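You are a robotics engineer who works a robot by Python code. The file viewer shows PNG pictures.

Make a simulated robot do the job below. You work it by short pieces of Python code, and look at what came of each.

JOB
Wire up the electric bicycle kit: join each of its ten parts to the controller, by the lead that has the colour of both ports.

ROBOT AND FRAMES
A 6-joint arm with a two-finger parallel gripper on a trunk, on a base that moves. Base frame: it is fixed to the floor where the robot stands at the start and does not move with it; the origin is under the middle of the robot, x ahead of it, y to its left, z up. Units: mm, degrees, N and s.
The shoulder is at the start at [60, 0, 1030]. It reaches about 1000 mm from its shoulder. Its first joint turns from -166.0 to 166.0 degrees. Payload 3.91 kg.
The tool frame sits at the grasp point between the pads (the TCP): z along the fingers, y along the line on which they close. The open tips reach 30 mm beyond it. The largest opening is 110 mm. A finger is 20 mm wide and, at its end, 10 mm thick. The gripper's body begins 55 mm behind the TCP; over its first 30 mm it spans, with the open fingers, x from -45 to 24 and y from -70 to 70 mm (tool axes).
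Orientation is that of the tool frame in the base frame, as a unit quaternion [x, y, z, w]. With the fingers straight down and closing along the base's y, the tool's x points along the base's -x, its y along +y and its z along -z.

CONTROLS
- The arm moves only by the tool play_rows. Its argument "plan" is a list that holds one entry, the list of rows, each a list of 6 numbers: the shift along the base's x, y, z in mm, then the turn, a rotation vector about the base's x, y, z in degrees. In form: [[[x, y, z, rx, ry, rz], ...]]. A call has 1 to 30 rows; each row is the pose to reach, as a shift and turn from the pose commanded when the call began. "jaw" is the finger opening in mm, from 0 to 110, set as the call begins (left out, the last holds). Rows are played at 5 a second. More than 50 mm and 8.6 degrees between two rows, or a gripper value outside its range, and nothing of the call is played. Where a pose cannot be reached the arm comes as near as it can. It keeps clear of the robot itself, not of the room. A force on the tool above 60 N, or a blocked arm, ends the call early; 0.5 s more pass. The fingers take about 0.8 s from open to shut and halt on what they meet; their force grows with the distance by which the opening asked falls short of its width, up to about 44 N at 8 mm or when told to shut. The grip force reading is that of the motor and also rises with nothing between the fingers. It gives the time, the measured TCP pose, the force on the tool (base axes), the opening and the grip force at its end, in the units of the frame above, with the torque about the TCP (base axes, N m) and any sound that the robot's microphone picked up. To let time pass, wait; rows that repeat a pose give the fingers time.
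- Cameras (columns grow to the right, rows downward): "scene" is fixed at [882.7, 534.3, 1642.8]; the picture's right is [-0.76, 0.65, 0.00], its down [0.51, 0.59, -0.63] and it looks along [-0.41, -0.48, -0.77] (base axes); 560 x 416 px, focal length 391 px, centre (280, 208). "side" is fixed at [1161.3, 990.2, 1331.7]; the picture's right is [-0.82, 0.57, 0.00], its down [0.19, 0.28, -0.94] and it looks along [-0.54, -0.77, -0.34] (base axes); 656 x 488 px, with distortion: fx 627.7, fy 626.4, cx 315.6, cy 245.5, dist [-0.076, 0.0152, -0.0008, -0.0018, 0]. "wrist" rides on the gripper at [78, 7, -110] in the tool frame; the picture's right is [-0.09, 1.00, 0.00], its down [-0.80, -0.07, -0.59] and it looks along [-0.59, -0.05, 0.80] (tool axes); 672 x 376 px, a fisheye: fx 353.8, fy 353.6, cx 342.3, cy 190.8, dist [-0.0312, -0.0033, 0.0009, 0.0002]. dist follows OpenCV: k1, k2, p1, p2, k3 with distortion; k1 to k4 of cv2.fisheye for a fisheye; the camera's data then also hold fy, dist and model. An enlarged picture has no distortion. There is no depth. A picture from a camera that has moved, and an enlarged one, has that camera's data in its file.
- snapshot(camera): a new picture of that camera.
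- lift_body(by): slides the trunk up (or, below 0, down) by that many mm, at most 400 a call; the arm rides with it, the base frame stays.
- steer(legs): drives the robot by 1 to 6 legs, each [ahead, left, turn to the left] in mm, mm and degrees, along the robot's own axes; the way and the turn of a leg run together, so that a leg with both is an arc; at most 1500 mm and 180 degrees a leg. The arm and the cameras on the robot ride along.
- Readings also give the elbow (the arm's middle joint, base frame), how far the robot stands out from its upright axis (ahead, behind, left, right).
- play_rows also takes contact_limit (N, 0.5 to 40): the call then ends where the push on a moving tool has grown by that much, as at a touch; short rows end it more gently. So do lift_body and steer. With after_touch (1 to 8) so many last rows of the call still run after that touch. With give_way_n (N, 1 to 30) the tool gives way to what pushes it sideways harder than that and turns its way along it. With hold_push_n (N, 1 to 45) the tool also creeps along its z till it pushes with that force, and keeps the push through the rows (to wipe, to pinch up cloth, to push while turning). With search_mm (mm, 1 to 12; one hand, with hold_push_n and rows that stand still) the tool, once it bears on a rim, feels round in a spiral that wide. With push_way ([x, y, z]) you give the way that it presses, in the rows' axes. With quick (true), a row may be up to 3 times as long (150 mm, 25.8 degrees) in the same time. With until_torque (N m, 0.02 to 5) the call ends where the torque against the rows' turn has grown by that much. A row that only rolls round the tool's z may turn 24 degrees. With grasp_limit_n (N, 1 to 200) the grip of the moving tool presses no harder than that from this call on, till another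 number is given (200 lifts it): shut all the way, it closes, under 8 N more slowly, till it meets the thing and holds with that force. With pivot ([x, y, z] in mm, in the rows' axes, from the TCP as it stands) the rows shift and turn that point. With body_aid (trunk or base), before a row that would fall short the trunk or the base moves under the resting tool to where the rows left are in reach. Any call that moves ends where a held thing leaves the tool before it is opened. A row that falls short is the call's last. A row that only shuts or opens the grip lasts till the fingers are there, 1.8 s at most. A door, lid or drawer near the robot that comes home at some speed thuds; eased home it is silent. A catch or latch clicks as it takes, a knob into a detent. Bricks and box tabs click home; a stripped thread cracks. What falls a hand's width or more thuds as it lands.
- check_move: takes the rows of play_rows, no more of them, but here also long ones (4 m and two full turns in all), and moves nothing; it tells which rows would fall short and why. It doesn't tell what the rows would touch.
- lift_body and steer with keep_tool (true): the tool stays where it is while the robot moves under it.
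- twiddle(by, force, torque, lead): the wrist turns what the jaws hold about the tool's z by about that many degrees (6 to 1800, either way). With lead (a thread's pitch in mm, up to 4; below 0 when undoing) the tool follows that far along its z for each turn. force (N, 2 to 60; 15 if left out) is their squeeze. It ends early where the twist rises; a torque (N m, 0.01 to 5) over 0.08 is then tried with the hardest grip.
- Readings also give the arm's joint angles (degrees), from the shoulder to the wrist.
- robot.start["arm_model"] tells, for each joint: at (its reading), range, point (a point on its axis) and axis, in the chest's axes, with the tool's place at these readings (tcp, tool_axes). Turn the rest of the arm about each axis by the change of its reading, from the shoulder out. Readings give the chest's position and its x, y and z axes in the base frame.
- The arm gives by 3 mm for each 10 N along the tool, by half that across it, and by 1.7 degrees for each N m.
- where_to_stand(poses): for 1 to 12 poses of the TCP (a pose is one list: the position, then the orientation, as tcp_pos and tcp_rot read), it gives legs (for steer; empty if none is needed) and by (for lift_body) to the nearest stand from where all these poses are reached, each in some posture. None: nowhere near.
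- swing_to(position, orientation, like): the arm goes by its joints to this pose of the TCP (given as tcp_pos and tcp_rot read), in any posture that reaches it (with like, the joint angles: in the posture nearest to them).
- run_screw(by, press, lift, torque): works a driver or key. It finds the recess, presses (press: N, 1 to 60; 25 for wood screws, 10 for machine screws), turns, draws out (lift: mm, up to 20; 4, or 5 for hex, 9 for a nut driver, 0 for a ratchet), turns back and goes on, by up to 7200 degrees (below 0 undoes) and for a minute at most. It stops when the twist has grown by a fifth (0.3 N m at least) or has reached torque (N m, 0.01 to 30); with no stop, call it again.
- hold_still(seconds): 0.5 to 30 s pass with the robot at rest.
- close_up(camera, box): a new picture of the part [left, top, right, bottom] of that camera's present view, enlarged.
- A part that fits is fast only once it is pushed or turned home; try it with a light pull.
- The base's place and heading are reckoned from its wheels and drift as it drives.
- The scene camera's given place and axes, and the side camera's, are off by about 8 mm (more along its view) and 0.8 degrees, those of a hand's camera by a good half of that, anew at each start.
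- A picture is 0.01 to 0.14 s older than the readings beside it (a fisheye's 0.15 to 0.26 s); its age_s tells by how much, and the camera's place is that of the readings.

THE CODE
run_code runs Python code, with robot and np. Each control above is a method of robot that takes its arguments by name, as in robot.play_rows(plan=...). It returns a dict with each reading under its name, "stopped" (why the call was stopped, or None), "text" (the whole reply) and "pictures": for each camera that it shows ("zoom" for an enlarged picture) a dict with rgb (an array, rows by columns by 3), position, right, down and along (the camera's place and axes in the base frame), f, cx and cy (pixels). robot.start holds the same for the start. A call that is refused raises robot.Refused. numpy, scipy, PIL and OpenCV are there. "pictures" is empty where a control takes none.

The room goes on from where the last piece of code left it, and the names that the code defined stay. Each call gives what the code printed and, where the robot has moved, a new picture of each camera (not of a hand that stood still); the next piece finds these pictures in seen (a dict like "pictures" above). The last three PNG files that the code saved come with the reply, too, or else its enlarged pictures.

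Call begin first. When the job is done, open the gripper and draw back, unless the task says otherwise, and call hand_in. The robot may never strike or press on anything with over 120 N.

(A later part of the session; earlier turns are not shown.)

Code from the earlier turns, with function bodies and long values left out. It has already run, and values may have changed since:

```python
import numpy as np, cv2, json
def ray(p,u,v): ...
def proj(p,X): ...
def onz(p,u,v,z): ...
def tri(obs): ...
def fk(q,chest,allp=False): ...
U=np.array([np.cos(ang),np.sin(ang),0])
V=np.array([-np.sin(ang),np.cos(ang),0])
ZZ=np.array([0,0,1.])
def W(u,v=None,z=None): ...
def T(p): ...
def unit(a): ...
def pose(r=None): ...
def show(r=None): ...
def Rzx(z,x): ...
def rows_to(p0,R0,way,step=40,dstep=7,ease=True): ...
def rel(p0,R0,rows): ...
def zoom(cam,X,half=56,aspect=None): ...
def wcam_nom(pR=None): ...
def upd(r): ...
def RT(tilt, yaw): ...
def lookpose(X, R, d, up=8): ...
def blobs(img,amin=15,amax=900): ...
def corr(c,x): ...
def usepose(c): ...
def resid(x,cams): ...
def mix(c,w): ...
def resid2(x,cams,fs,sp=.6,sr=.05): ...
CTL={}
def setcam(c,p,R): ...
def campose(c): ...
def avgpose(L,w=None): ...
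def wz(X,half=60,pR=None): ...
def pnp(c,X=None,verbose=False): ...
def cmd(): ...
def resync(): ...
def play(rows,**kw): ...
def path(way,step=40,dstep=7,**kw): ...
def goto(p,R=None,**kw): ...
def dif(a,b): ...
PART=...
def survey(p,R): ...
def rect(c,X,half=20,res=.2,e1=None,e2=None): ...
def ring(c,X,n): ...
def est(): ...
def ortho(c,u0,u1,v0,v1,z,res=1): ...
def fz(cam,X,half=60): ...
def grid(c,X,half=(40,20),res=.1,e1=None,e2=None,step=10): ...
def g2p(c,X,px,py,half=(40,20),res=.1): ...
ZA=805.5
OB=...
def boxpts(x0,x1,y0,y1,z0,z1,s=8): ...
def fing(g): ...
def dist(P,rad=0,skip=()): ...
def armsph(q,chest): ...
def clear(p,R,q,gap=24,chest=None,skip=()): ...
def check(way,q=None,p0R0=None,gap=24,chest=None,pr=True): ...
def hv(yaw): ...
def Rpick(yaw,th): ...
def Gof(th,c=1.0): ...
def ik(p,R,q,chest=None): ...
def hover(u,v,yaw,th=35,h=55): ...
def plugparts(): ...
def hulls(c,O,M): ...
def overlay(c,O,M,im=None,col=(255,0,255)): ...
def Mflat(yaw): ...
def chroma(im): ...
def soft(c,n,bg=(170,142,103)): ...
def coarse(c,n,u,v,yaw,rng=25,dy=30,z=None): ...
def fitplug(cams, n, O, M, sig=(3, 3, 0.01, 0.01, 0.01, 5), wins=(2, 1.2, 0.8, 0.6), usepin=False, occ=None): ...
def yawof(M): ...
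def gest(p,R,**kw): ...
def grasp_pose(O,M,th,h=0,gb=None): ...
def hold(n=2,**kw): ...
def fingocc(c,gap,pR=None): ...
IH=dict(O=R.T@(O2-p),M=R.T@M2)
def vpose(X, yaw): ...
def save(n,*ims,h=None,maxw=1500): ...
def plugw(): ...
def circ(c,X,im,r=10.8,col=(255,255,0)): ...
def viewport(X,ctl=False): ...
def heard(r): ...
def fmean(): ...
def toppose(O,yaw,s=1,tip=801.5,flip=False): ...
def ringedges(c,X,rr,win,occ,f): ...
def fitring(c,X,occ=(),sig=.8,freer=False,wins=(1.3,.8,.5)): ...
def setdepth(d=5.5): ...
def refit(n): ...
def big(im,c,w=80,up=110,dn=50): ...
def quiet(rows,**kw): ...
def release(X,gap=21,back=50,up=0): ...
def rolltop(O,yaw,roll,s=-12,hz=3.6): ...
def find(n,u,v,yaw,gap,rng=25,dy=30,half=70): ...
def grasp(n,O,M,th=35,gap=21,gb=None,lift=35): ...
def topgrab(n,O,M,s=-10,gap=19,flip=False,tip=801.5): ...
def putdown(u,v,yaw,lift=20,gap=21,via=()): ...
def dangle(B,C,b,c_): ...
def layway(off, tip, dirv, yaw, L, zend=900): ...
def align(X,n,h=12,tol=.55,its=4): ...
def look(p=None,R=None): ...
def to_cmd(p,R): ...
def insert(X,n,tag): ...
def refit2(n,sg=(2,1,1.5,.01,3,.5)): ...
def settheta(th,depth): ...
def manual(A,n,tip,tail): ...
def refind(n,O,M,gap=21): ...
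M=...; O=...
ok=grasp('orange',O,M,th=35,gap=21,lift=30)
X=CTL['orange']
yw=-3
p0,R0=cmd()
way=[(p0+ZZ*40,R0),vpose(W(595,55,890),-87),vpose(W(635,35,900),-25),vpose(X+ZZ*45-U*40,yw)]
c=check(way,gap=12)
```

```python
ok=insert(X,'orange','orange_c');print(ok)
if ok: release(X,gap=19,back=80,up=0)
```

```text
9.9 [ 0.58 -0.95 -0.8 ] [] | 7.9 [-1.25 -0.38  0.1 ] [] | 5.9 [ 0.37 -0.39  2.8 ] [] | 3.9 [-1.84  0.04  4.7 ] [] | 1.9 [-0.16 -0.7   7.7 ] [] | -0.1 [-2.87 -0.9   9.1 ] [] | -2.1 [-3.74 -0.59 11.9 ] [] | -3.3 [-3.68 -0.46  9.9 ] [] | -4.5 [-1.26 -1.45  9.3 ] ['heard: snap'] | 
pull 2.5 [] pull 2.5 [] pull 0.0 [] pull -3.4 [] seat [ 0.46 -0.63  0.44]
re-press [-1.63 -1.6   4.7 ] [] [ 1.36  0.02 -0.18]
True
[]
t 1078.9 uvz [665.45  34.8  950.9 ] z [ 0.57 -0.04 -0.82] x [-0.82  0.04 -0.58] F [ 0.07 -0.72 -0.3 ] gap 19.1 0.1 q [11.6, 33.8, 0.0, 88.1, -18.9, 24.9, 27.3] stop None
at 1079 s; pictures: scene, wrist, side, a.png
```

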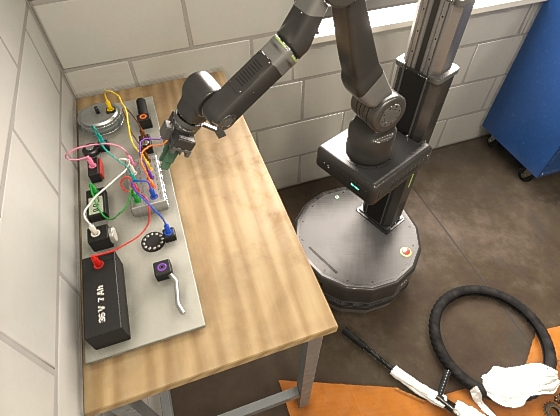

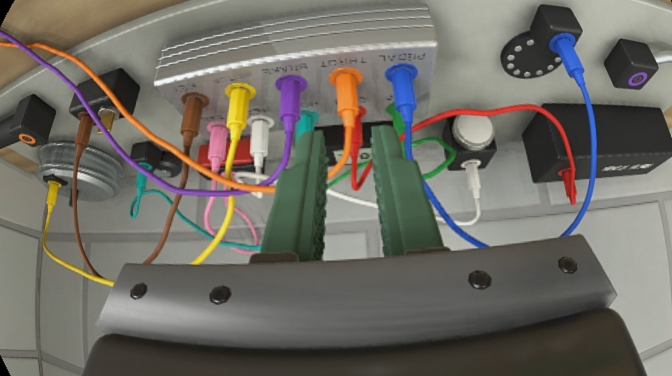

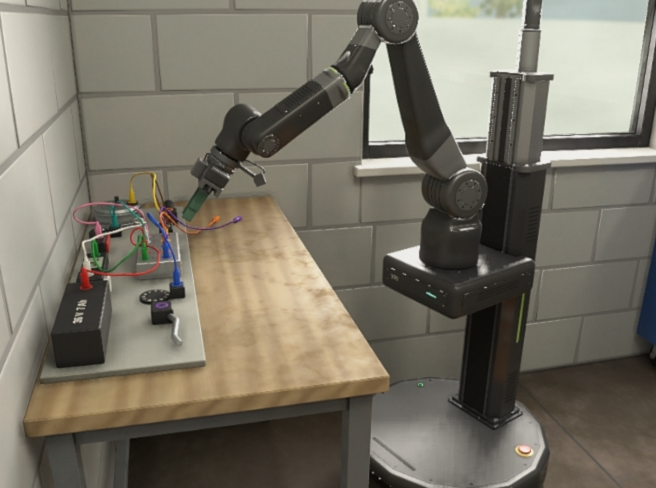

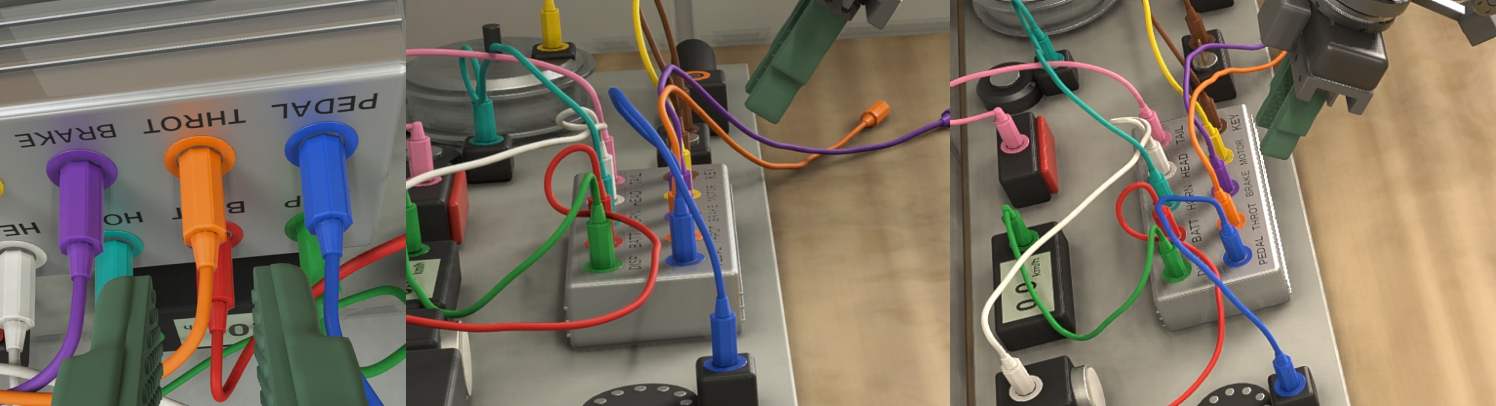

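```python
p0,R0=cmd();path([(W(600,120,1020),R0)],step=25);look()
B=fz('side',W(560,-280,805),45);C=fz('scene',W(600,-240,805),60);save('a',B,C,h=488)
print(B['rgb'].shape,C['rgb'].shape)
```

```text
(489, 656, 3) (416, 560, 3)
at 1081 s; pictures: scene, wrist, side, a.png
```

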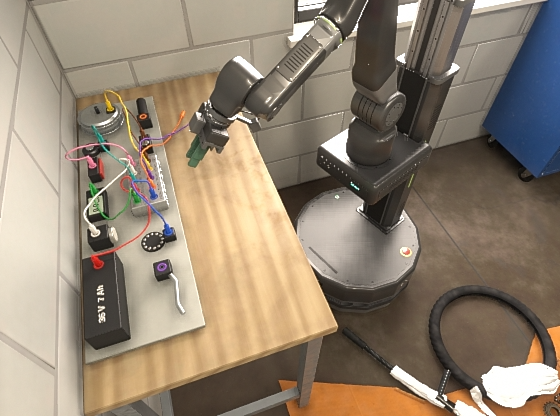

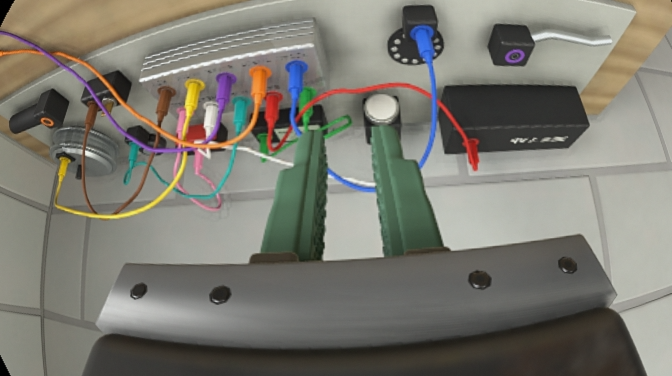

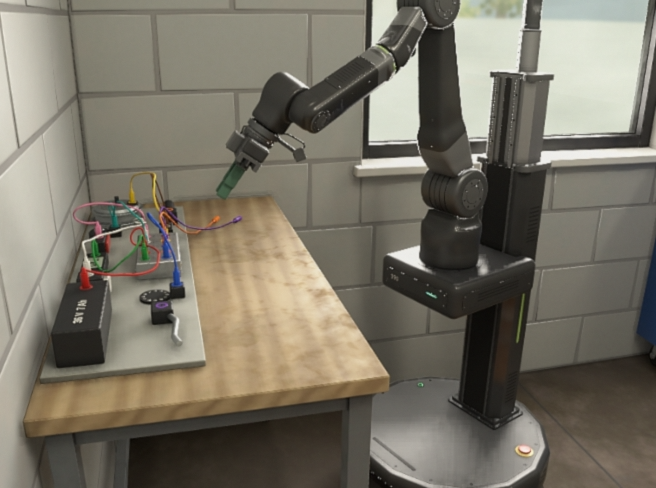

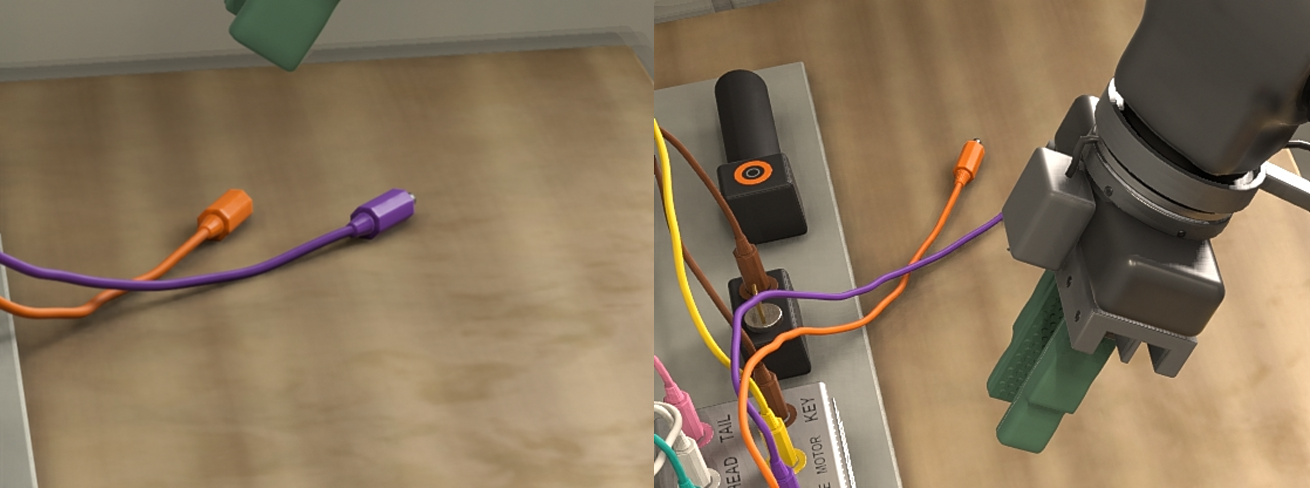

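```python
def two(c,a,b,k=1):
    f=T(onz(c,a[0]*k,a[1]*k,ZA));t=T(onz(c,b[0]*k,b[1]*k,ZA));y=np.degrees(np.arctan2(f[1]-t[1],f[0]-t[0]));print(f,t,y);return f,y
fp,yp=two(B,(404,202),(352,229));two(B,(240,202),(203,232));fo,yo=two(C,(975-654,146),(960-654,183),416/488)
OB['purp1']=(690,740,-130,35,0,935)
p0,R0=cmd()
g=fp[:2]-18*np.array([np.cos(np.radians(yp)),np.sin(np.radians(yp))])
for th in (35,40,45):
    ph,Rh=hover(g[0],g[1],yp,th,55);pg,Rg=hover(g[0],g[1],yp,th,0)
    way=[(W(560,-120,1030),RT(5,30)),(ph+ZZ*70,Rpick(yp,70)),(ph+ZZ*10,Rh),(ph,Rh),(pg,Rg)]
    c=check(way,gap=21)
```

```text
[ 525.75 -324.87  805.5 ] [ 549.05 -295.47  805.5 ] -128.39931950143745
[ 586.78 -338.7   805.5 ] [ 603.79 -304.11  805.5 ] -116.1917231343873
[ 587.37 -337.21  805.5 ] [ 602.83 -303.49  805.5 ] -114.6238904313305
chk err 0.1 margin 29 step 10 min|q6| 34 [(1.0, 'table'), (2.7, 'purp2'), (-20.9, 'purp2')] qend [ 35.  63.   0.  70. -49.  82. -42.]
chk err 0.1 margin 32 step 10 min|q6| 34 [(1.0, 'table'), (7.9, 'purp2'), (-4.9, 'purp2')] qend [ 35.  61.   0.  71. -46.  79. -44.]
chk err 0.1 margin 34 step 10 min|q6| 34 [(1.0, 'table'), (12.5, 'purp2'), (10.2, 'purp2')] qend [ 36.  59.   0.  72. -42.  76. -46.]
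at 1081 s; pictures: none, as the robot has not moved
```

```python
th=43
ph,Rh=hover(g[0],g[1],yp,th,55)
way=[(W(560,-120,1030),RT(5,30)),(ph+ZZ*70,Rpick(yp,70)),(ph+ZZ*10,Rh),(ph,Rh)]
c=check(way,gap=21)
if c['ok']:
    path(way,step=35,dstep=7,jaw=21);show()
    O,M,im=find('purple',fp[0],fp[1],yp,21);save('a',im,fz('scene',W(650,-200,850),110),h=500)
```

```text
chk err 0.1 margin 33 step 10 min|q6| 34 [(56.0, 'table'), (32.4, 'purp2'), (33.5, 'purp1')] qend [ 36.  55.   0.  70. -43.  81. -49.]
t 1084.7 uvz [ 545.36 -299.34  884.2 ] z [-0.45 -0.57 -0.69] x [-0.43 -0.54  0.73] F [-0.25  0.65  0.6 ] gap 21.0 0.1 q [35.9, 55.0, 0.0, 70.4, -42.6, 80.9, -49.0] stop None
fit [-0.96  0.28  0.   -0.    0.    0.25] n 120 mean -0.75 med|r| 0.68
purple [ 525.85 -321.18  805.5 ] -128.15361403473162
at 1085 s; pictures: scene, wrist, side, a.png
```

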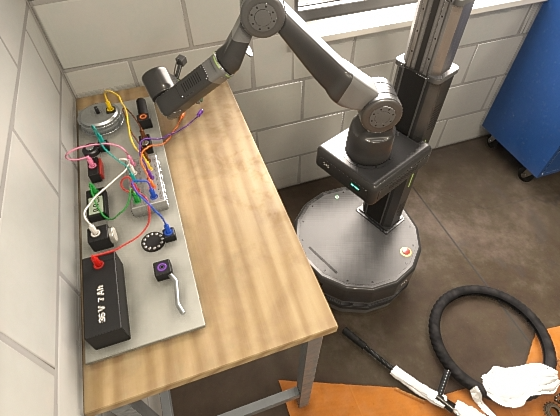

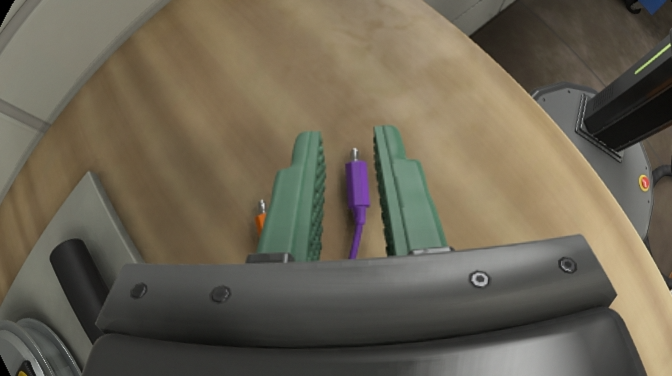

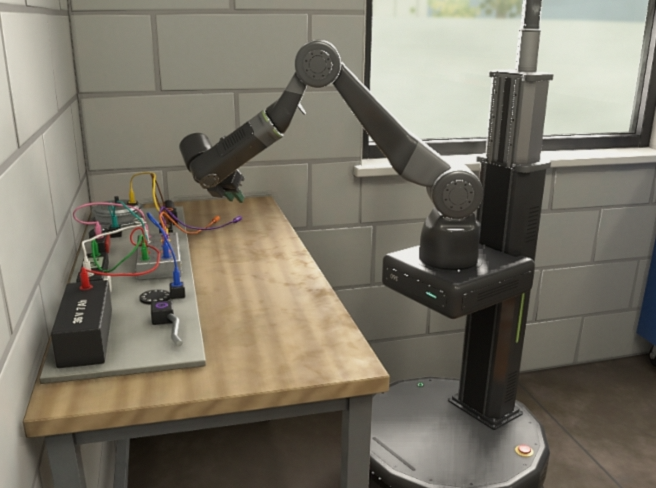

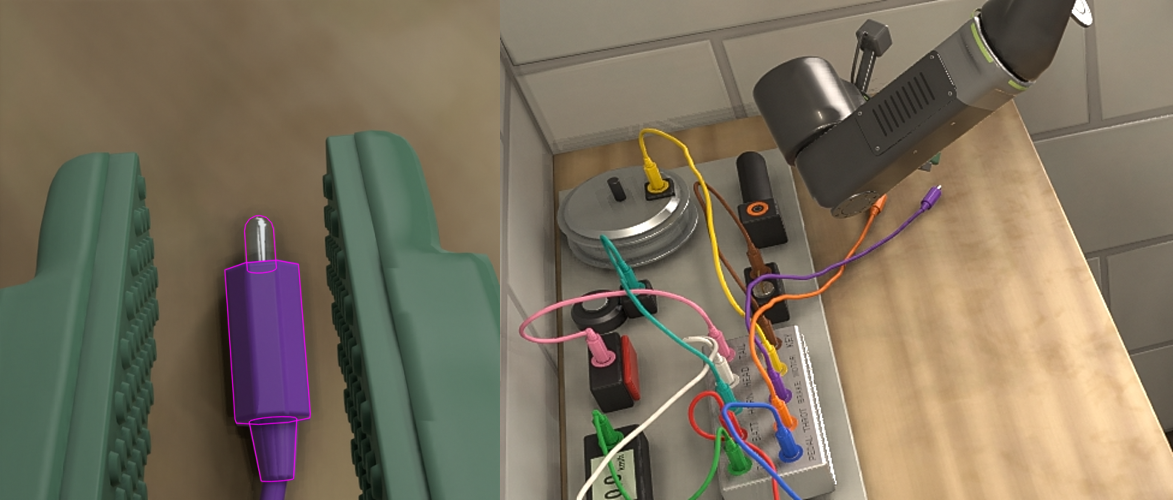

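```python
ok=grasp('purple',O,M,th=43,gap=21,lift=30);print(ok)
print('tipclear',IH['M'][:,0]@(IH['O']-[10,0,30]),IH['O'],IH['M'][:,0])
```

```text
chk err 0.1 margin 34 step 1 min|q6| 77 [(0.4, 'table'), (8.9, 'purp2'), (4.8, 'purp2')] qend [ 35.  60.   0.  72. -44.  77. -45.]
fit [-0.92 -0.49  0.   -0.    0.    0.06] n 123 mean -0.35 med|r| 0.33
STOPPED stopped in row 8: the force on the tool changed by as much a
corner z 800.2 F [ 0.39 -0.17 -0.2 ]
fit [ 0.14  0.87  1.57 -0.    0.    0.08] n 123 mean -0.02 med|r| 0.49
in hand before [ 6.85  0.61 38.23] [0.68 0.   0.74] depth 6.80
gap 11.2 44.2
t 1092.9 uvz [ 546.08 -294.02  858.5 ] z [-0.45 -0.58 -0.68] x [-0.42 -0.54  0.73] F [-0.41 -0.59 -0.4 ] gap 11.2 44.4 q [35.5, 56.9, 0.0, 71.6, -43.3, 78.9, -46.8] stop None
fit [ 0.22 -0.1  -0.   -0.   -0.   -0.12] n 42 mean 0.27 med|r| 0.44
IH [ 6.04  0.2  39.28] [0.68 0.   0.74] depth 5.50
True
tipclear 4.137655566656943 [ 6.04  0.2  39.28] [0.68 0.   0.74]
at 1093 s; pictures: scene, wrist, side, a.png
```

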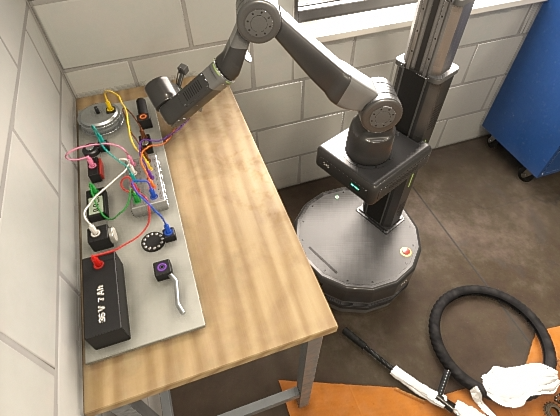

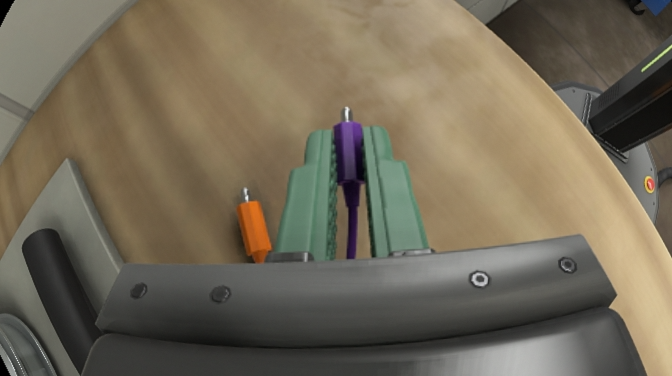

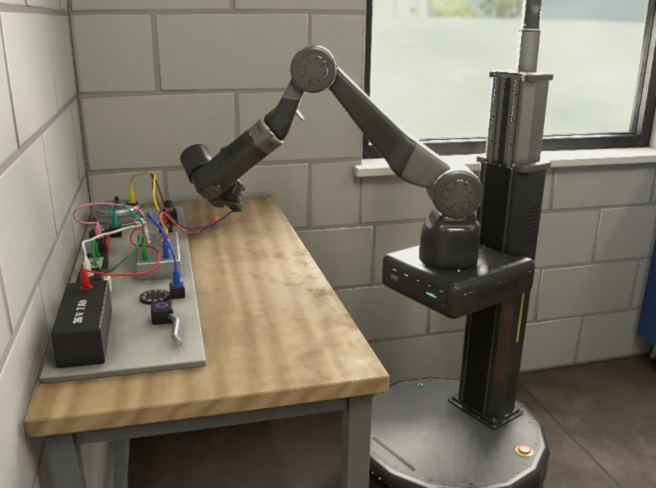

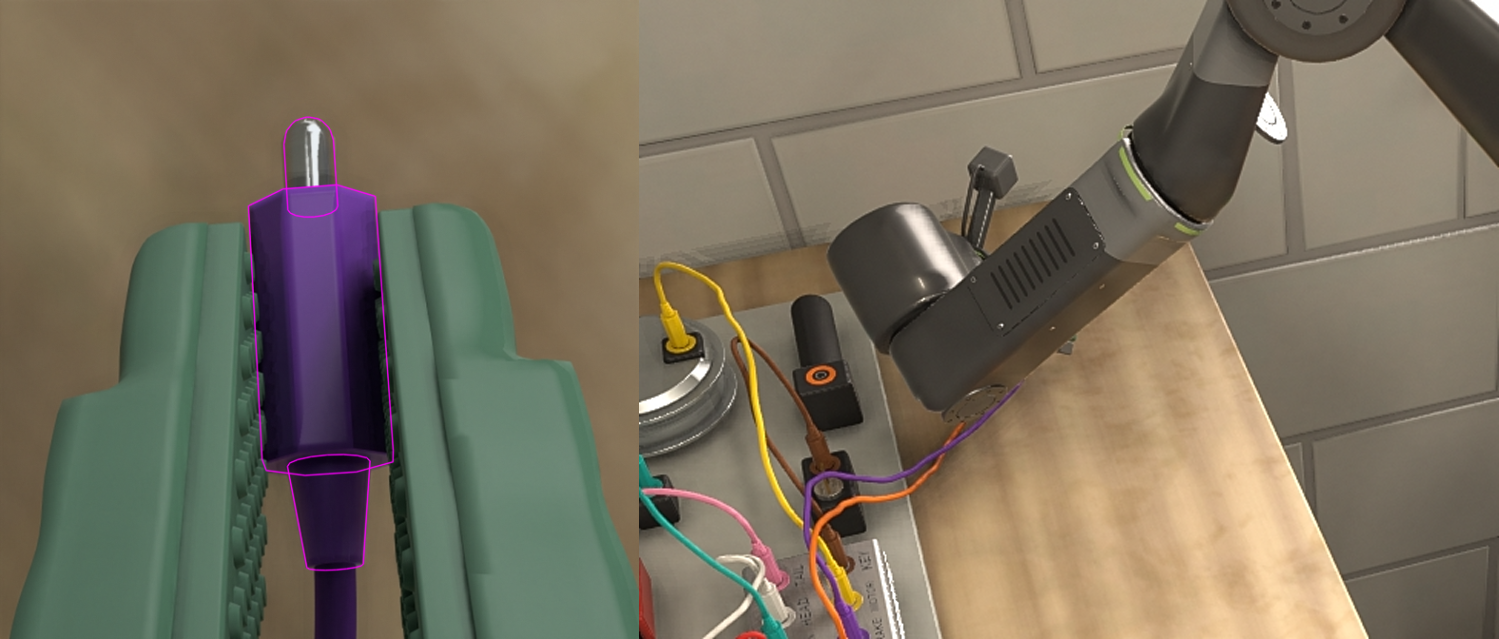

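```python
X=PART['purple']
p0,R0=cmd()
for yw in (-40,-55):
    way=[(p0+ZZ*50+V*20+U*10,R0),vpose(W(575,-235,950),52),vpose(W(640,-110,1085),35),vpose(W(690,20,1140),5),vpose(W(715,150,1085),-25),vpose(W(738,255,970),yw),vpose(X+ZZ*45,yw),vpose(X+ZZ*14,yw),vpose(X,yw)]
    c=check(way,gap=12)
    print(c['Q'][::6].round())
```

```text
chk err 0.0 margin 30 step 10 min|q6| 46 [(3.7, 'brk'), (23.1, 'purp2'), (27.6, 'purp1')] qend [-16.  62.   0.  57. -49.  61. 101.]
[[ 36.  57.   0.  72. -43.  79. -47.]
 [ 35.  49.   0.  69. -33.  80. -55.]
 [ 40.  43.   0.  68. -12.  74. -67.]
 [ 48.  40.   0.  66.  12.  73. -82.]
 [ 56.  39.   0.  64.  36.  77. -95.]
 [ 53.  33.   0.  66.  43.  74. -86.]
 [ 41.  25.   0.  65.  37.  67. -63.]
 [ 21.  20.   0.  69.  11.  49. -17.]
 [  3.  25.   0.  72. -26.  47.  39.]
 [ -8.  37.   0.  65. -42.  59.  73.]
 [-13.  49.   0.  57. -45.  67.  89.]
 [-16.  59.   0.  55. -47.  64.  97.]]
chk err 0.0 margin 30 step 10 min|q6| 46 [(3.7, 'brk'), (23.1, 'purp2'), (27.6, 'purp1')] qend [-16.  68.   0.  43. -44.  76. 106.]
[[ 36.  57.   0.  72. -43.  79. -47.]
 [ 35.  49.   0.  69. -33.  80. -55.]
 [ 40.  43.   0.  68. -12.  74. -67.]
 [ 48.  40.   0.  66.  12.  73. -82.]
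 [ 56.  39.   0.  64.  36.  77. -95.]
 [ 53.  33.   0.  66.  43.  74. -86.]
 [ 41.  25.   0.  65.  37.  67. -63.]
 [ 21.  20.   0.  69.  11.  49. -17.]
 [  3.  25.   0.  72. -26.  47.  39.]
 [ -8.  38.   0.  64. -42.  62.  76.]
 [-14.  55.   0.  46. -43.  80.  95.]
 [-16.  65.   0.  41. -44.  80. 103.]]
at 1093 s; pictures: none, as the robot has not moved
```

```python
yw=-45
way=[(p0+ZZ*50+V*20+U*10,R0),vpose(W(575,-235,950),52),vpose(W(640,-110,1085),35),vpose(W(690,20,1135),5)]
path(way,step=15,dstep=6,contact_limit=6);upd(robot.hold_still(seconds=.5));look();show()
save('a',fz('side',W(700,0,1000),150),fz('scene',W(700,-50,950),150),h=520)
```

```text
t 1113.7 uvz [ 666.54   19.56 1168.6 ] z [ 0.68  0.05 -0.73] x [-0.73 -0.07 -0.68] F [0.82 0.1  0.2 ] gap 11.2 44.4 q [14.9, 21.0, 0.0, 69.3, -1.7, 46.9, 1.8] stop None
at 1114 s; pictures: scene, wrist, side, a.png
```

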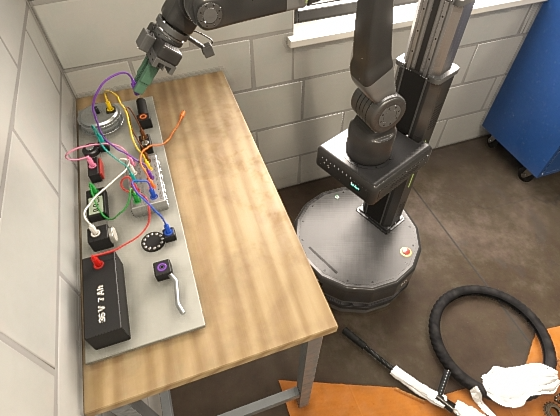

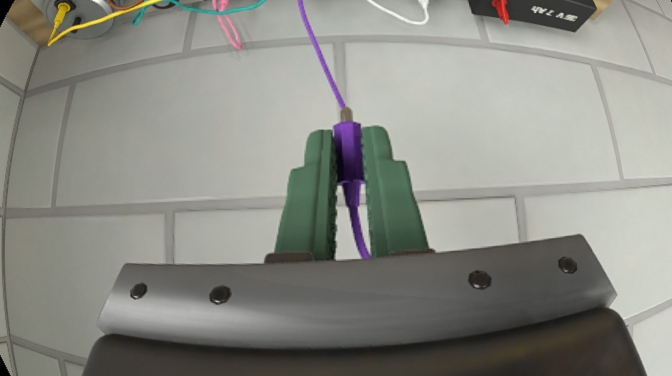

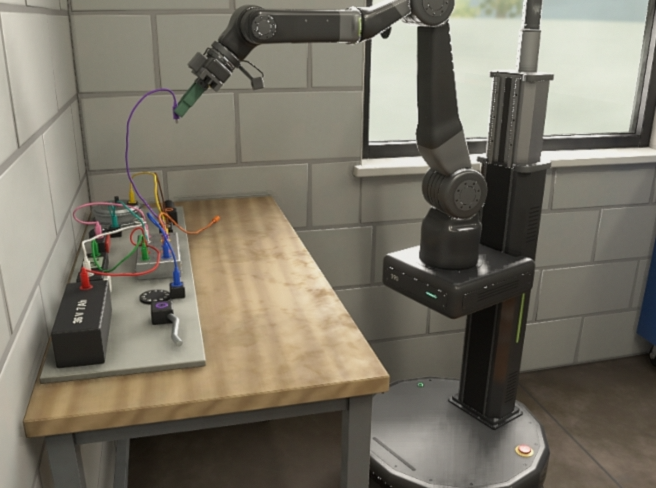

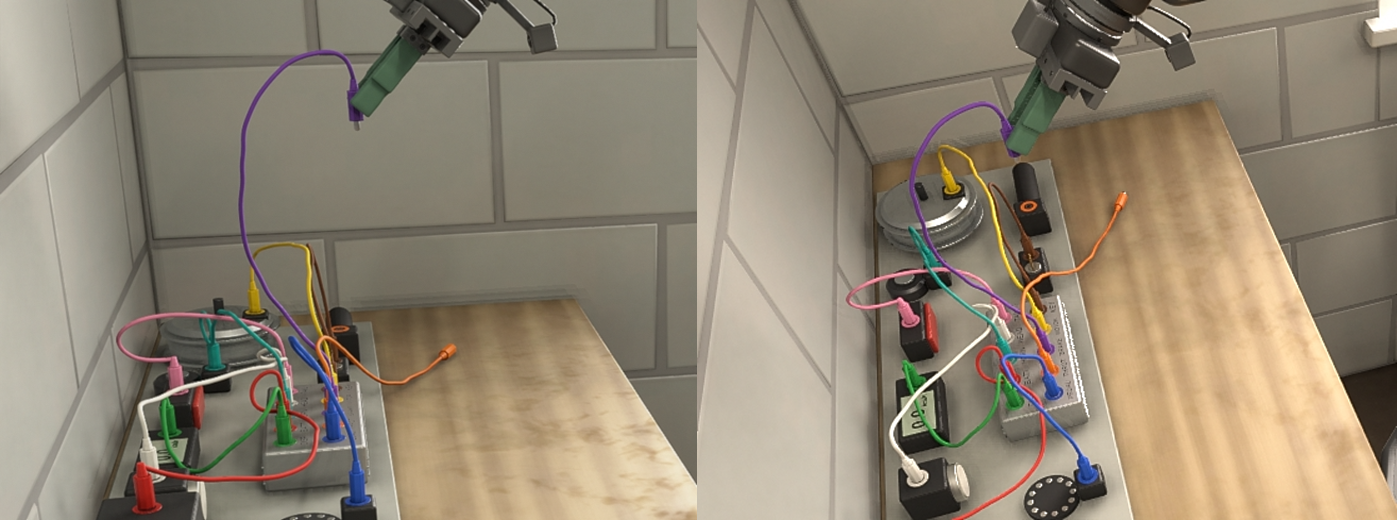

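```python
way=[vpose(W(710,150,1085),-25),vpose(W(738,255,970),yw),vpose(X+ZZ*45,yw)]
path(way,step=15,dstep=6,contact_limit=6);upd(robot.hold_still(seconds=.5));look();show()
O,M=plugw();B=fz('side',O+ZZ*10,40);C=fz('scene',O+ZZ*10,60);A=wz(O-M[:,0]*10,60,est())
save('a',overlay(B,O,M),overlay(A,O,M),h=480);save('b',fz('side',W(730,150,900),130),fz('scene',W(730,120,880),120),h=480)
```

```text
t 1131.3 uvz [726.51 299.92 920.1 ] z [ 0.48 -0.48 -0.73] x [-0.53  0.51 -0.68] F [0.37 0.14 0.3 ] gap 11.2 44.2 q [-15.9, 60.3, 0.0, 51.0, -45.9, 69.4, 99.0] stop None
at 1131 s; pictures: scene, wrist, side, a.png, b.png
```

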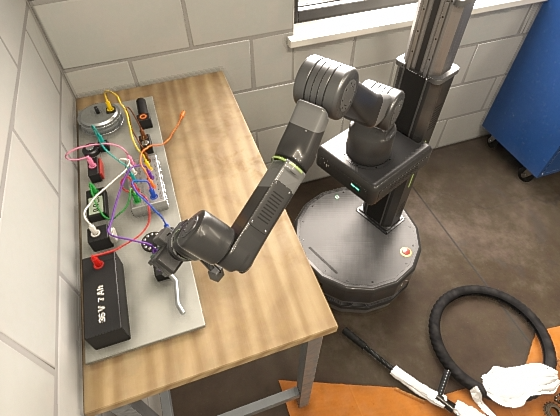

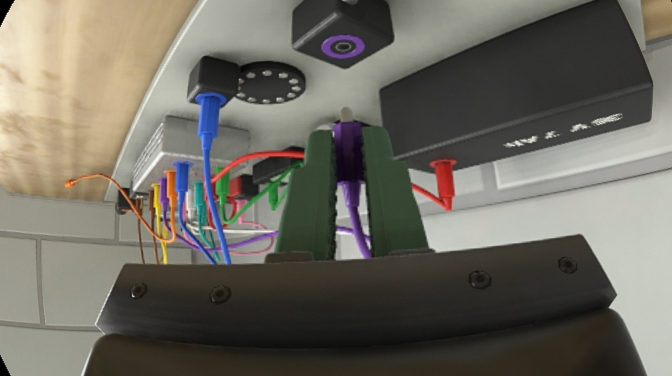

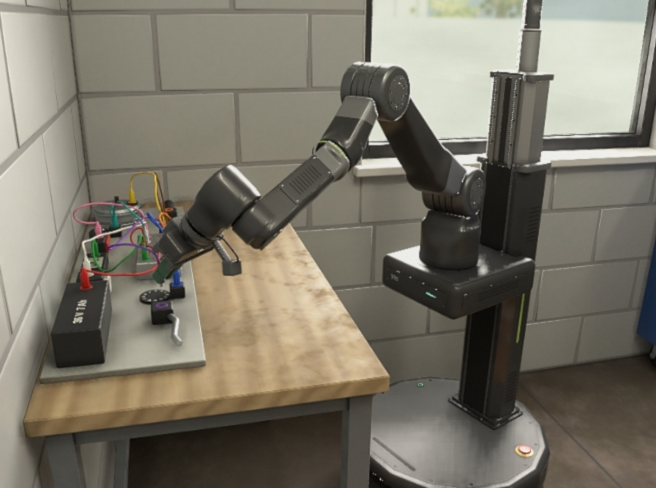

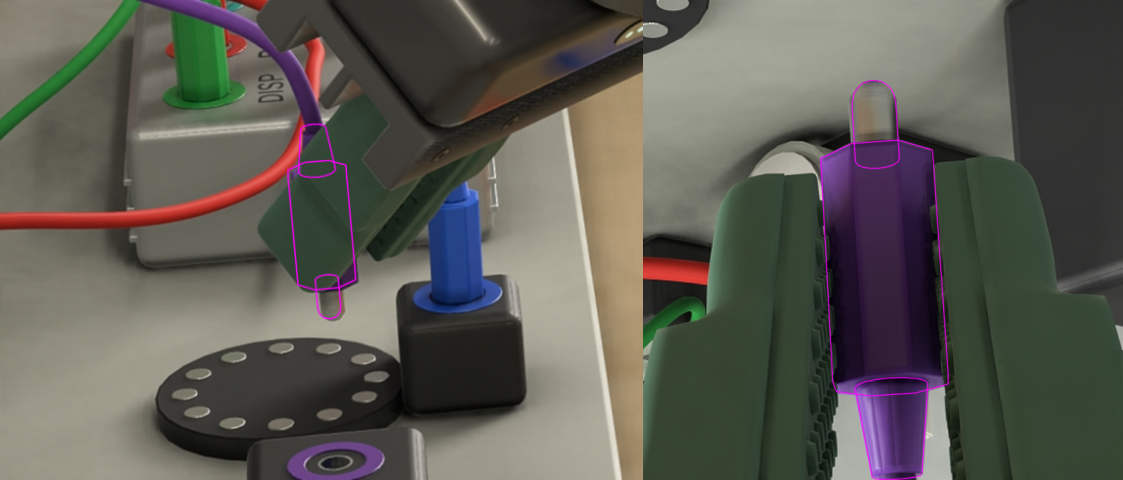

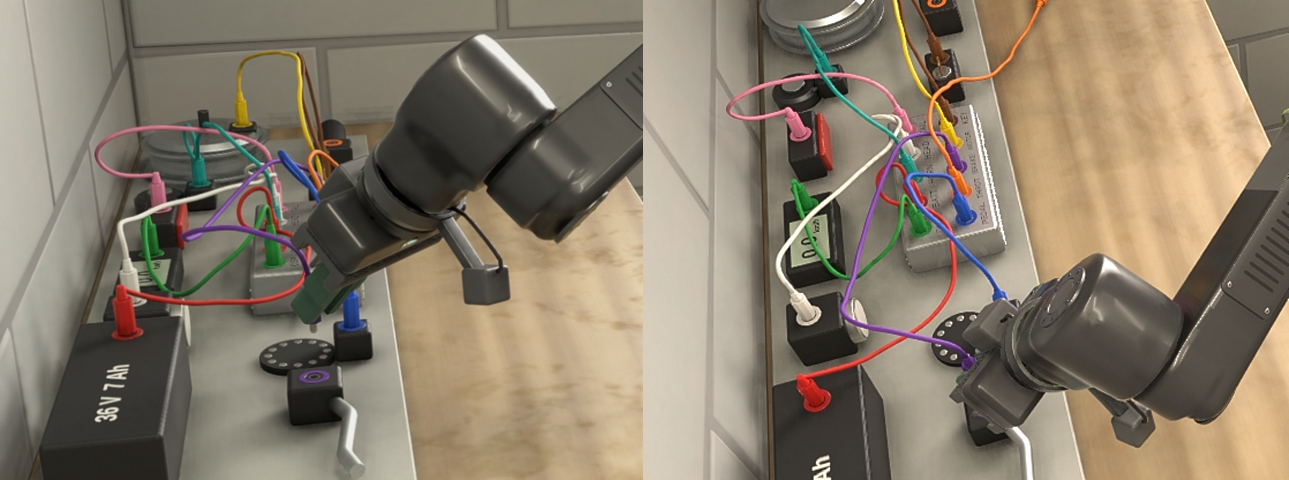

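```python
path([vpose(X+ZZ*14,yw)],step=10,contact_limit=4);show()
align(X,'purple')
```

```text
t 1133.0 uvz [726.9  300.29 888.2 ] z [ 0.48 -0.48 -0.73] x [-0.53  0.51 -0.68] F [0.03 0.76 0.9 ] gap 11.2 43.6 q [-15.9, 62.3, 0.0, 52.7, -47.0, 66.9, 101.8] stop None
ring shift [-0.12 -1.4  -0.01] bias [-0.19 -0.    0.  ] n 159 med 0.56
err [-2.18  1.47 13.48] axis [-0. -0. -1.]
ring shift [ 1.17 -0.56  0.86] bias [-0.21 -0.    0.  ] n 156 med 0.57
err [-0.65 -0.2  11.45] axis [-0. -0. -1.]
ring shift [1.08 0.06 0.62] bias [-0.19 -0.    0.  ] n 160 med 0.63
err [-0.3  -0.3  12.73] axis [-0. -0. -1.]
at 1136 s; pictures: scene, wrist, side, a.png
```

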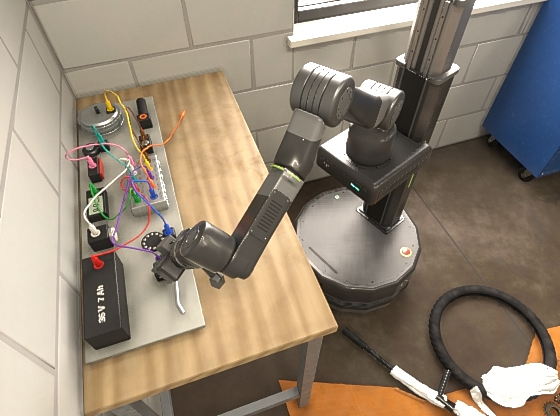

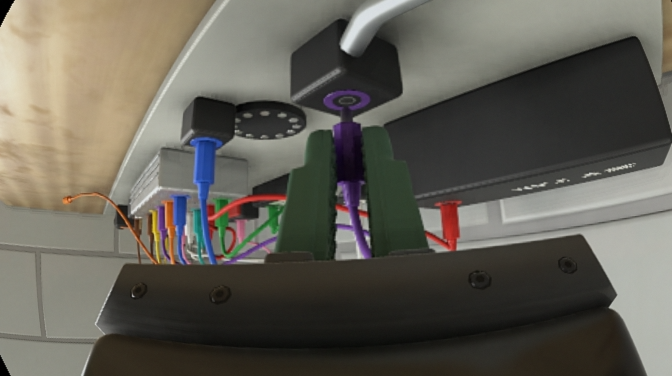

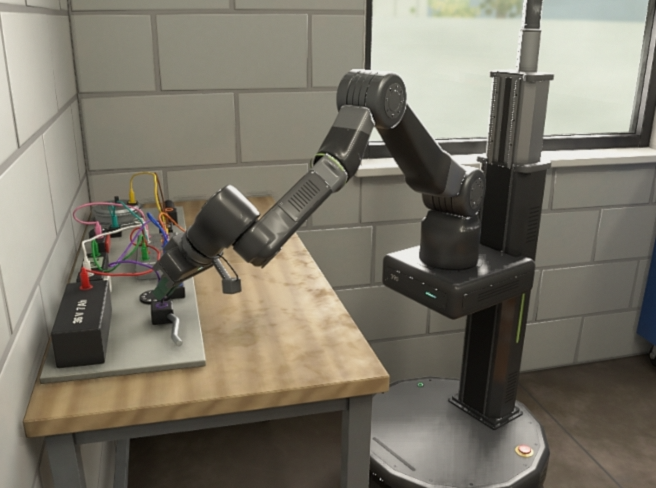

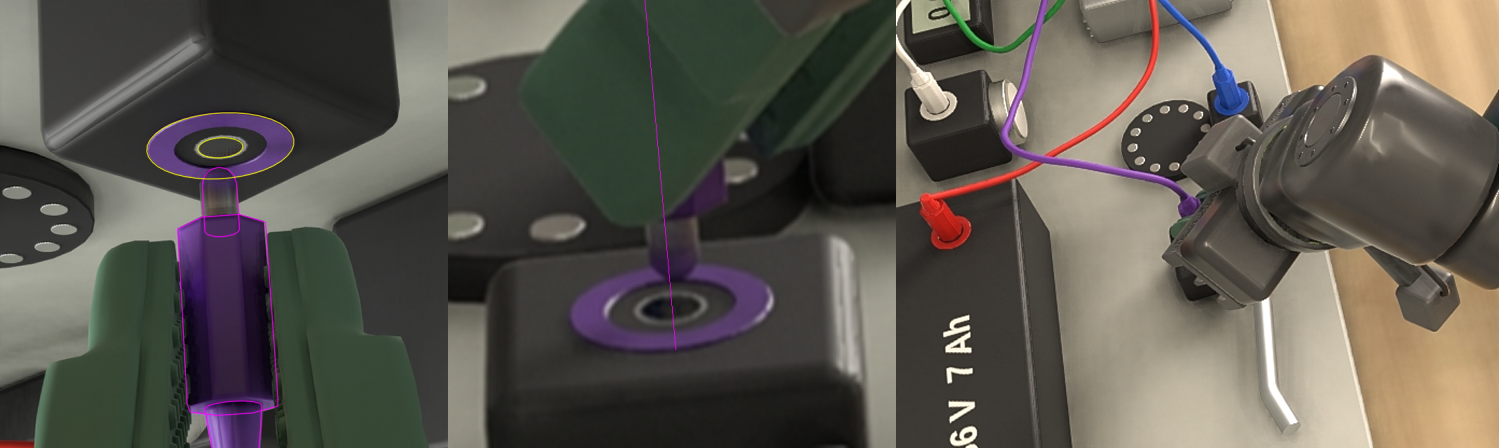

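```python
ok=insert(X,'purple','purple_p');print(ok)
if ok: release(X,gap=21,back=80,up=0)
```

```text
10.7 [0.11 0.26 0.  ] [] | 8.7 [1.62 0.52 0.3 ] [] | 6.7 [ 2.77 -1.07  1.5 ] [] | 4.7 [ 2.83 -1.48  3.8 ] [] | 2.7 [ 1.1  -1.72  5.9 ] [] | 0.7 [ 1.54 -0.37  8.7 ] [] | -1.3 [ 0.62 -2.44 10.9 ] [] | -3.3 [ 0.49 -1.53  8.8 ] ['heard: snap'] | 
pull 0.7 [] pull -3.1 [] seat [ 0.46 -0.8   0.86]
re-press [ 1.68 -1.28  4.2 ] [] [0.98 0.42 1.21]
True
[]
t 1150.8 uvz [690.25 338.09 931.6 ] z [ 0.48 -0.49 -0.73] x [-0.52  0.52 -0.68] F [-0.04  0.09  0.5 ] gap 20.9 0.1 q [-20.4, 58.6, 0.0, 52.5, -45.5, 72.8, 102.5] stop None
at 1151 s; pictures: scene, wrist, side, a.png
```

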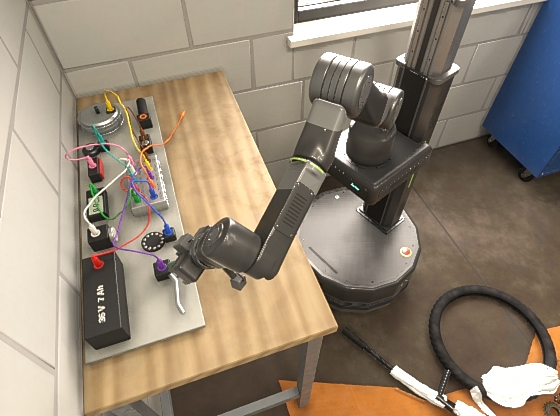

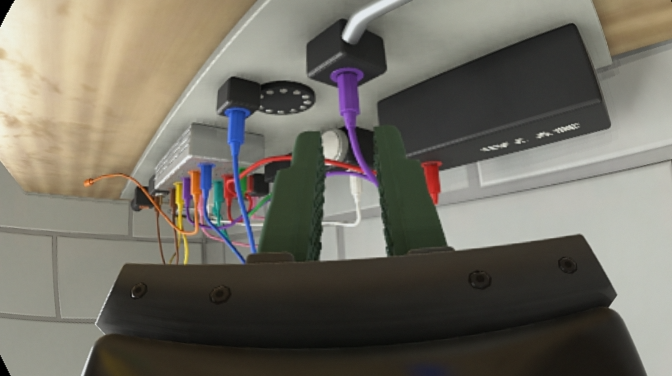

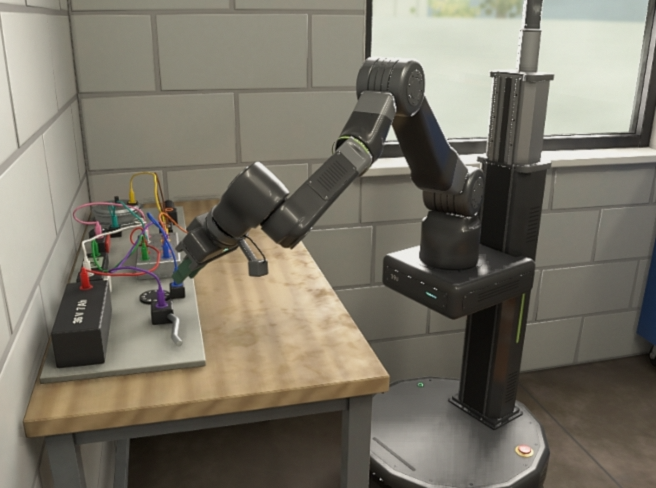

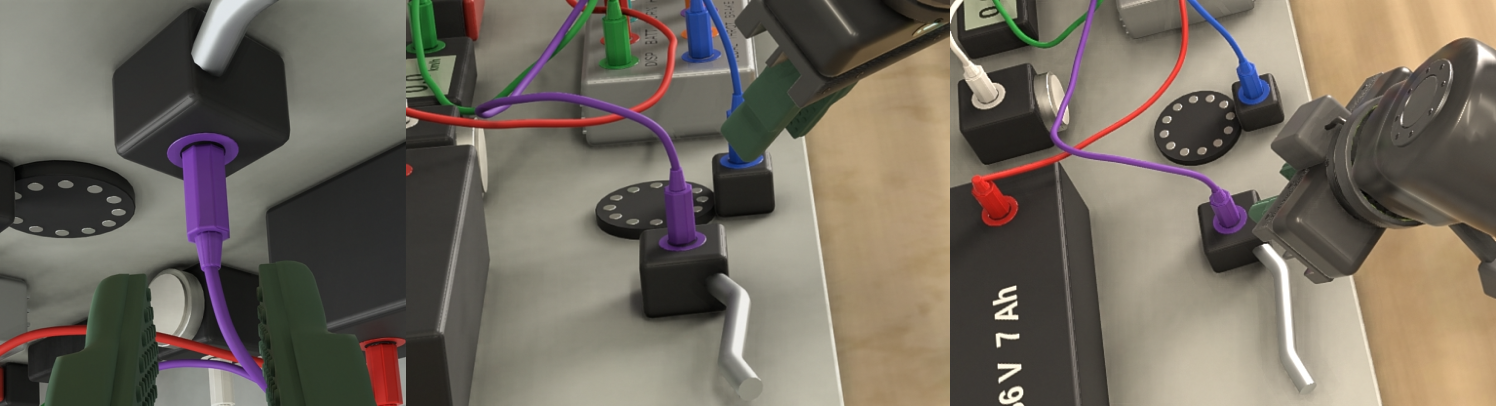

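```python
OB.pop('purp2',None);OB['purp1']=(700,740,-70,35,0,935)
C=fz('scene',W(620,-260,805),60);save('a',C,h=488)
p0,R0=cmd()
g=fo[:2]-18*np.array([np.cos(np.radians(yo)),np.sin(np.radians(yo))])
for th in (35,40,45,50):
    ph,Rh=hover(g[0],g[1],yo,th,55);pg,Rg=hover(g[0],g[1],yo,th,0)
    way=[(W(620,320,1000),R0),(W(570,-100,1040),RT(5,30)),(ph+ZZ*70,Rpick(yo,70)),(ph+ZZ*10,Rh),(ph,Rh),(pg,Rg)]
    c=check(way,gap=21)
```

```text
chk err 0.1 margin 35 step 8 min|q6| 53 [(1.0, 'table'), (4.0, 'thr'), (-10.0, 'yelarch')] qend [ 34.  64.   0.  67. -56.  75. -49.]
chk err 0.1 margin 35 step 8 min|q6| 53 [(1.0, 'table'), (4.8, 'thr'), (-4.3, 'yelarch')] qend [ 34.  63.   0.  67. -52.  73. -52.]
chk err 0.1 margin 35 step 8 min|q6| 53 [(1.0, 'table'), (9.1, 'thr'), (2.1, 'yelarch')] qend [ 35.  61.   0.  67. -48.  70. -55.]
chk err 0.1 margin 35 step 8 min|q6| 53 [(1.0, 'table'), (12.5, 'yelarch'), (9.5, 'yelarch')] qend [ 36.  60.   0.  67. -43.  68. -58.]
at 1151 s; pictures: a.png
```

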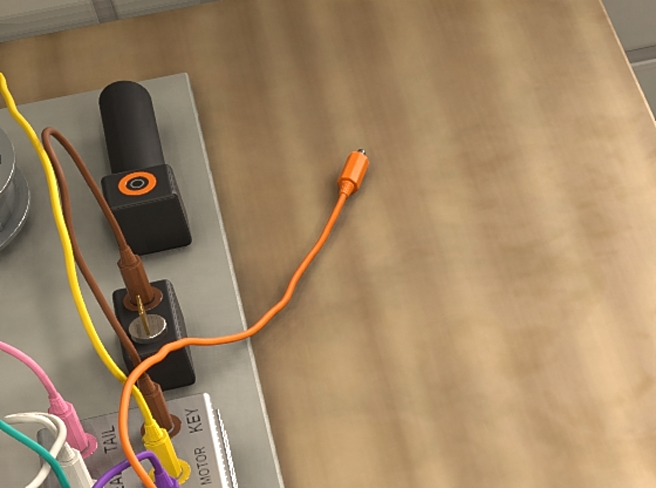

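```python
th=48
ph,Rh=hover(g[0],g[1],yo,th,55)
way=[(W(620,320,1000),R0),(W(570,-100,1040),RT(5,30)),(ph+ZZ*70,Rpick(yo,70)),(ph+ZZ*10,Rh),(ph,Rh)]
c=check(way,gap=21)
if c['ok']:
    path(way,step=35,dstep=7,jaw=21);show()
    O,M,im=find('orange',fo[0],fo[1],yo,21);save('a',im,fz('scene',W(650,-200,850),110),fz('side',W(650,-250,880),90),h=450)
```

```text
chk err 0.1 margin 35 step 8 min|q6| 53 [(56.0, 'table'), (11.3, 'yelarch'), (21.0, 'yelarch')] qend [ 36.  56.   0.  66. -44.  73. -61.]
t 1157.5 uvz [ 598.49 -308.02  884.4 ] z [-0.28 -0.6  -0.75] x [-0.31 -0.68  0.66] F [-1.42  1.17 -0.7 ] gap 20.9 0.1 q [35.8, 55.7, 0.0, 66.3, -43.3, 72.6, -60.8] stop None
fit [-0.65 -0.29  0.    0.    0.   -0.65] n 120 mean -0.85 med|r| 0.73
orange [ 586.64 -334.51  805.5 ] -115.26952384380031
at 1158 s; pictures: scene, wrist, side, a.png
```

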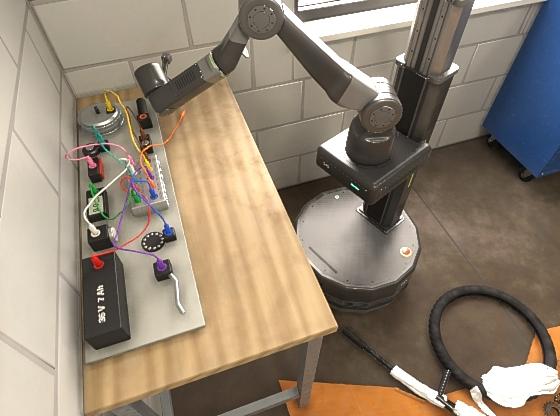

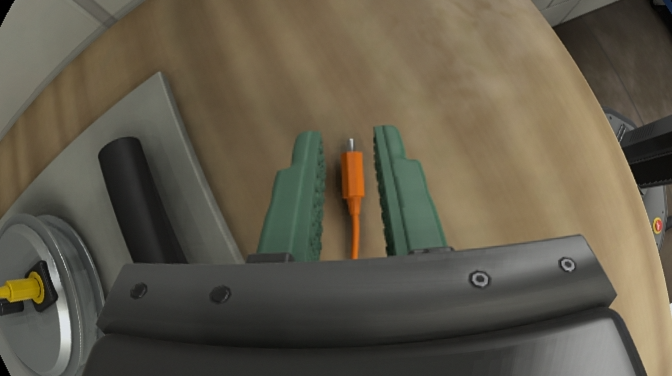

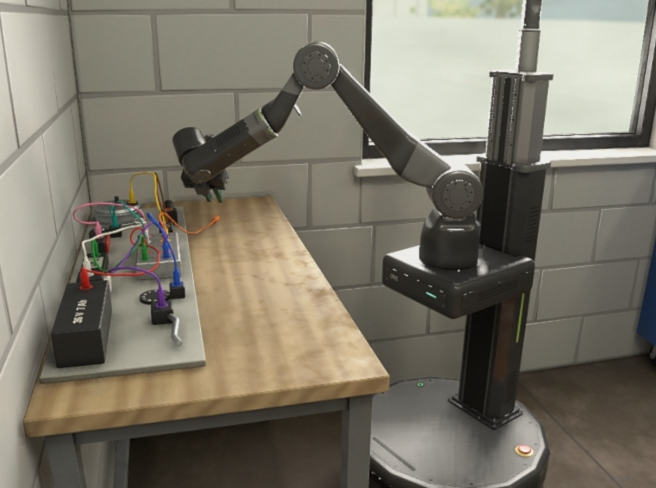

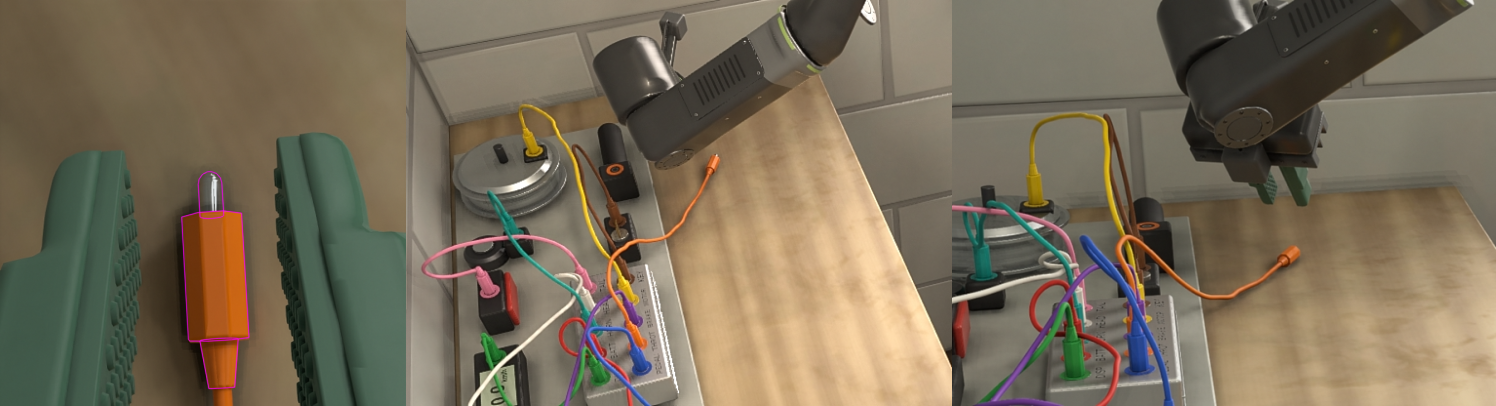

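```python
ok=grasp('orange',O,M,th=48,gap=21,lift=30);print(ok)
print('tipclear',IH['M'][:,0]@(IH['O']-[10,0,30]),IH['O'],IH['M'][:,0])
X=PART['orange']
p0,R0=cmd()
for yw in (30,45,60):
    way=[(p0+ZZ*55-U*5+V*20,R0),vpose(W(610,-270,920),62),vpose(W(680,-270,925),yw),vpose(X+ZZ*45,yw),vpose(X+ZZ*14,yw),vpose(X,yw)]
    c=check(way,gap=12)
```

```text
chk err 0.1 margin 42 step 2 min|q6| 70 [(1.3, 'table'), (9.2, 'yelarch'), (3.0, 'yelarch')] qend [ 36.  61.   0.  67. -45.  70. -56.]
not ok
None
tipclear 4.137655566656943 [ 6.04  0.2  39.28] [0.68 0.   0.74]
chk err 0.0 margin 26 step 4 min|q6| 60 [(-19.1, 'yelarch'), (5.4, 'yelarch'), (26.5, 'yelarch')] qend [ 54.  57.   0.  50.  44.  60. -81.]
chk err 0.0 margin 26 step 4 min|q6| 73 [(-21.5, 'yelarch'), (-2.9, 'yelarch'), (26.5, 'yelarch')] qend [ 55.  62.   0.  39.  44.  74. -90.]
chk err 0.0 margin 21 step 5 min|q6| 73 [(-23.0, 'yelarch'), (-10.7, 'yelarch'), (11.8, 'yelarch')] qend [ 55.  68.   0.  26.  43.  90. -96.]
at 1158 s; pictures: none, as the robot has not moved
```

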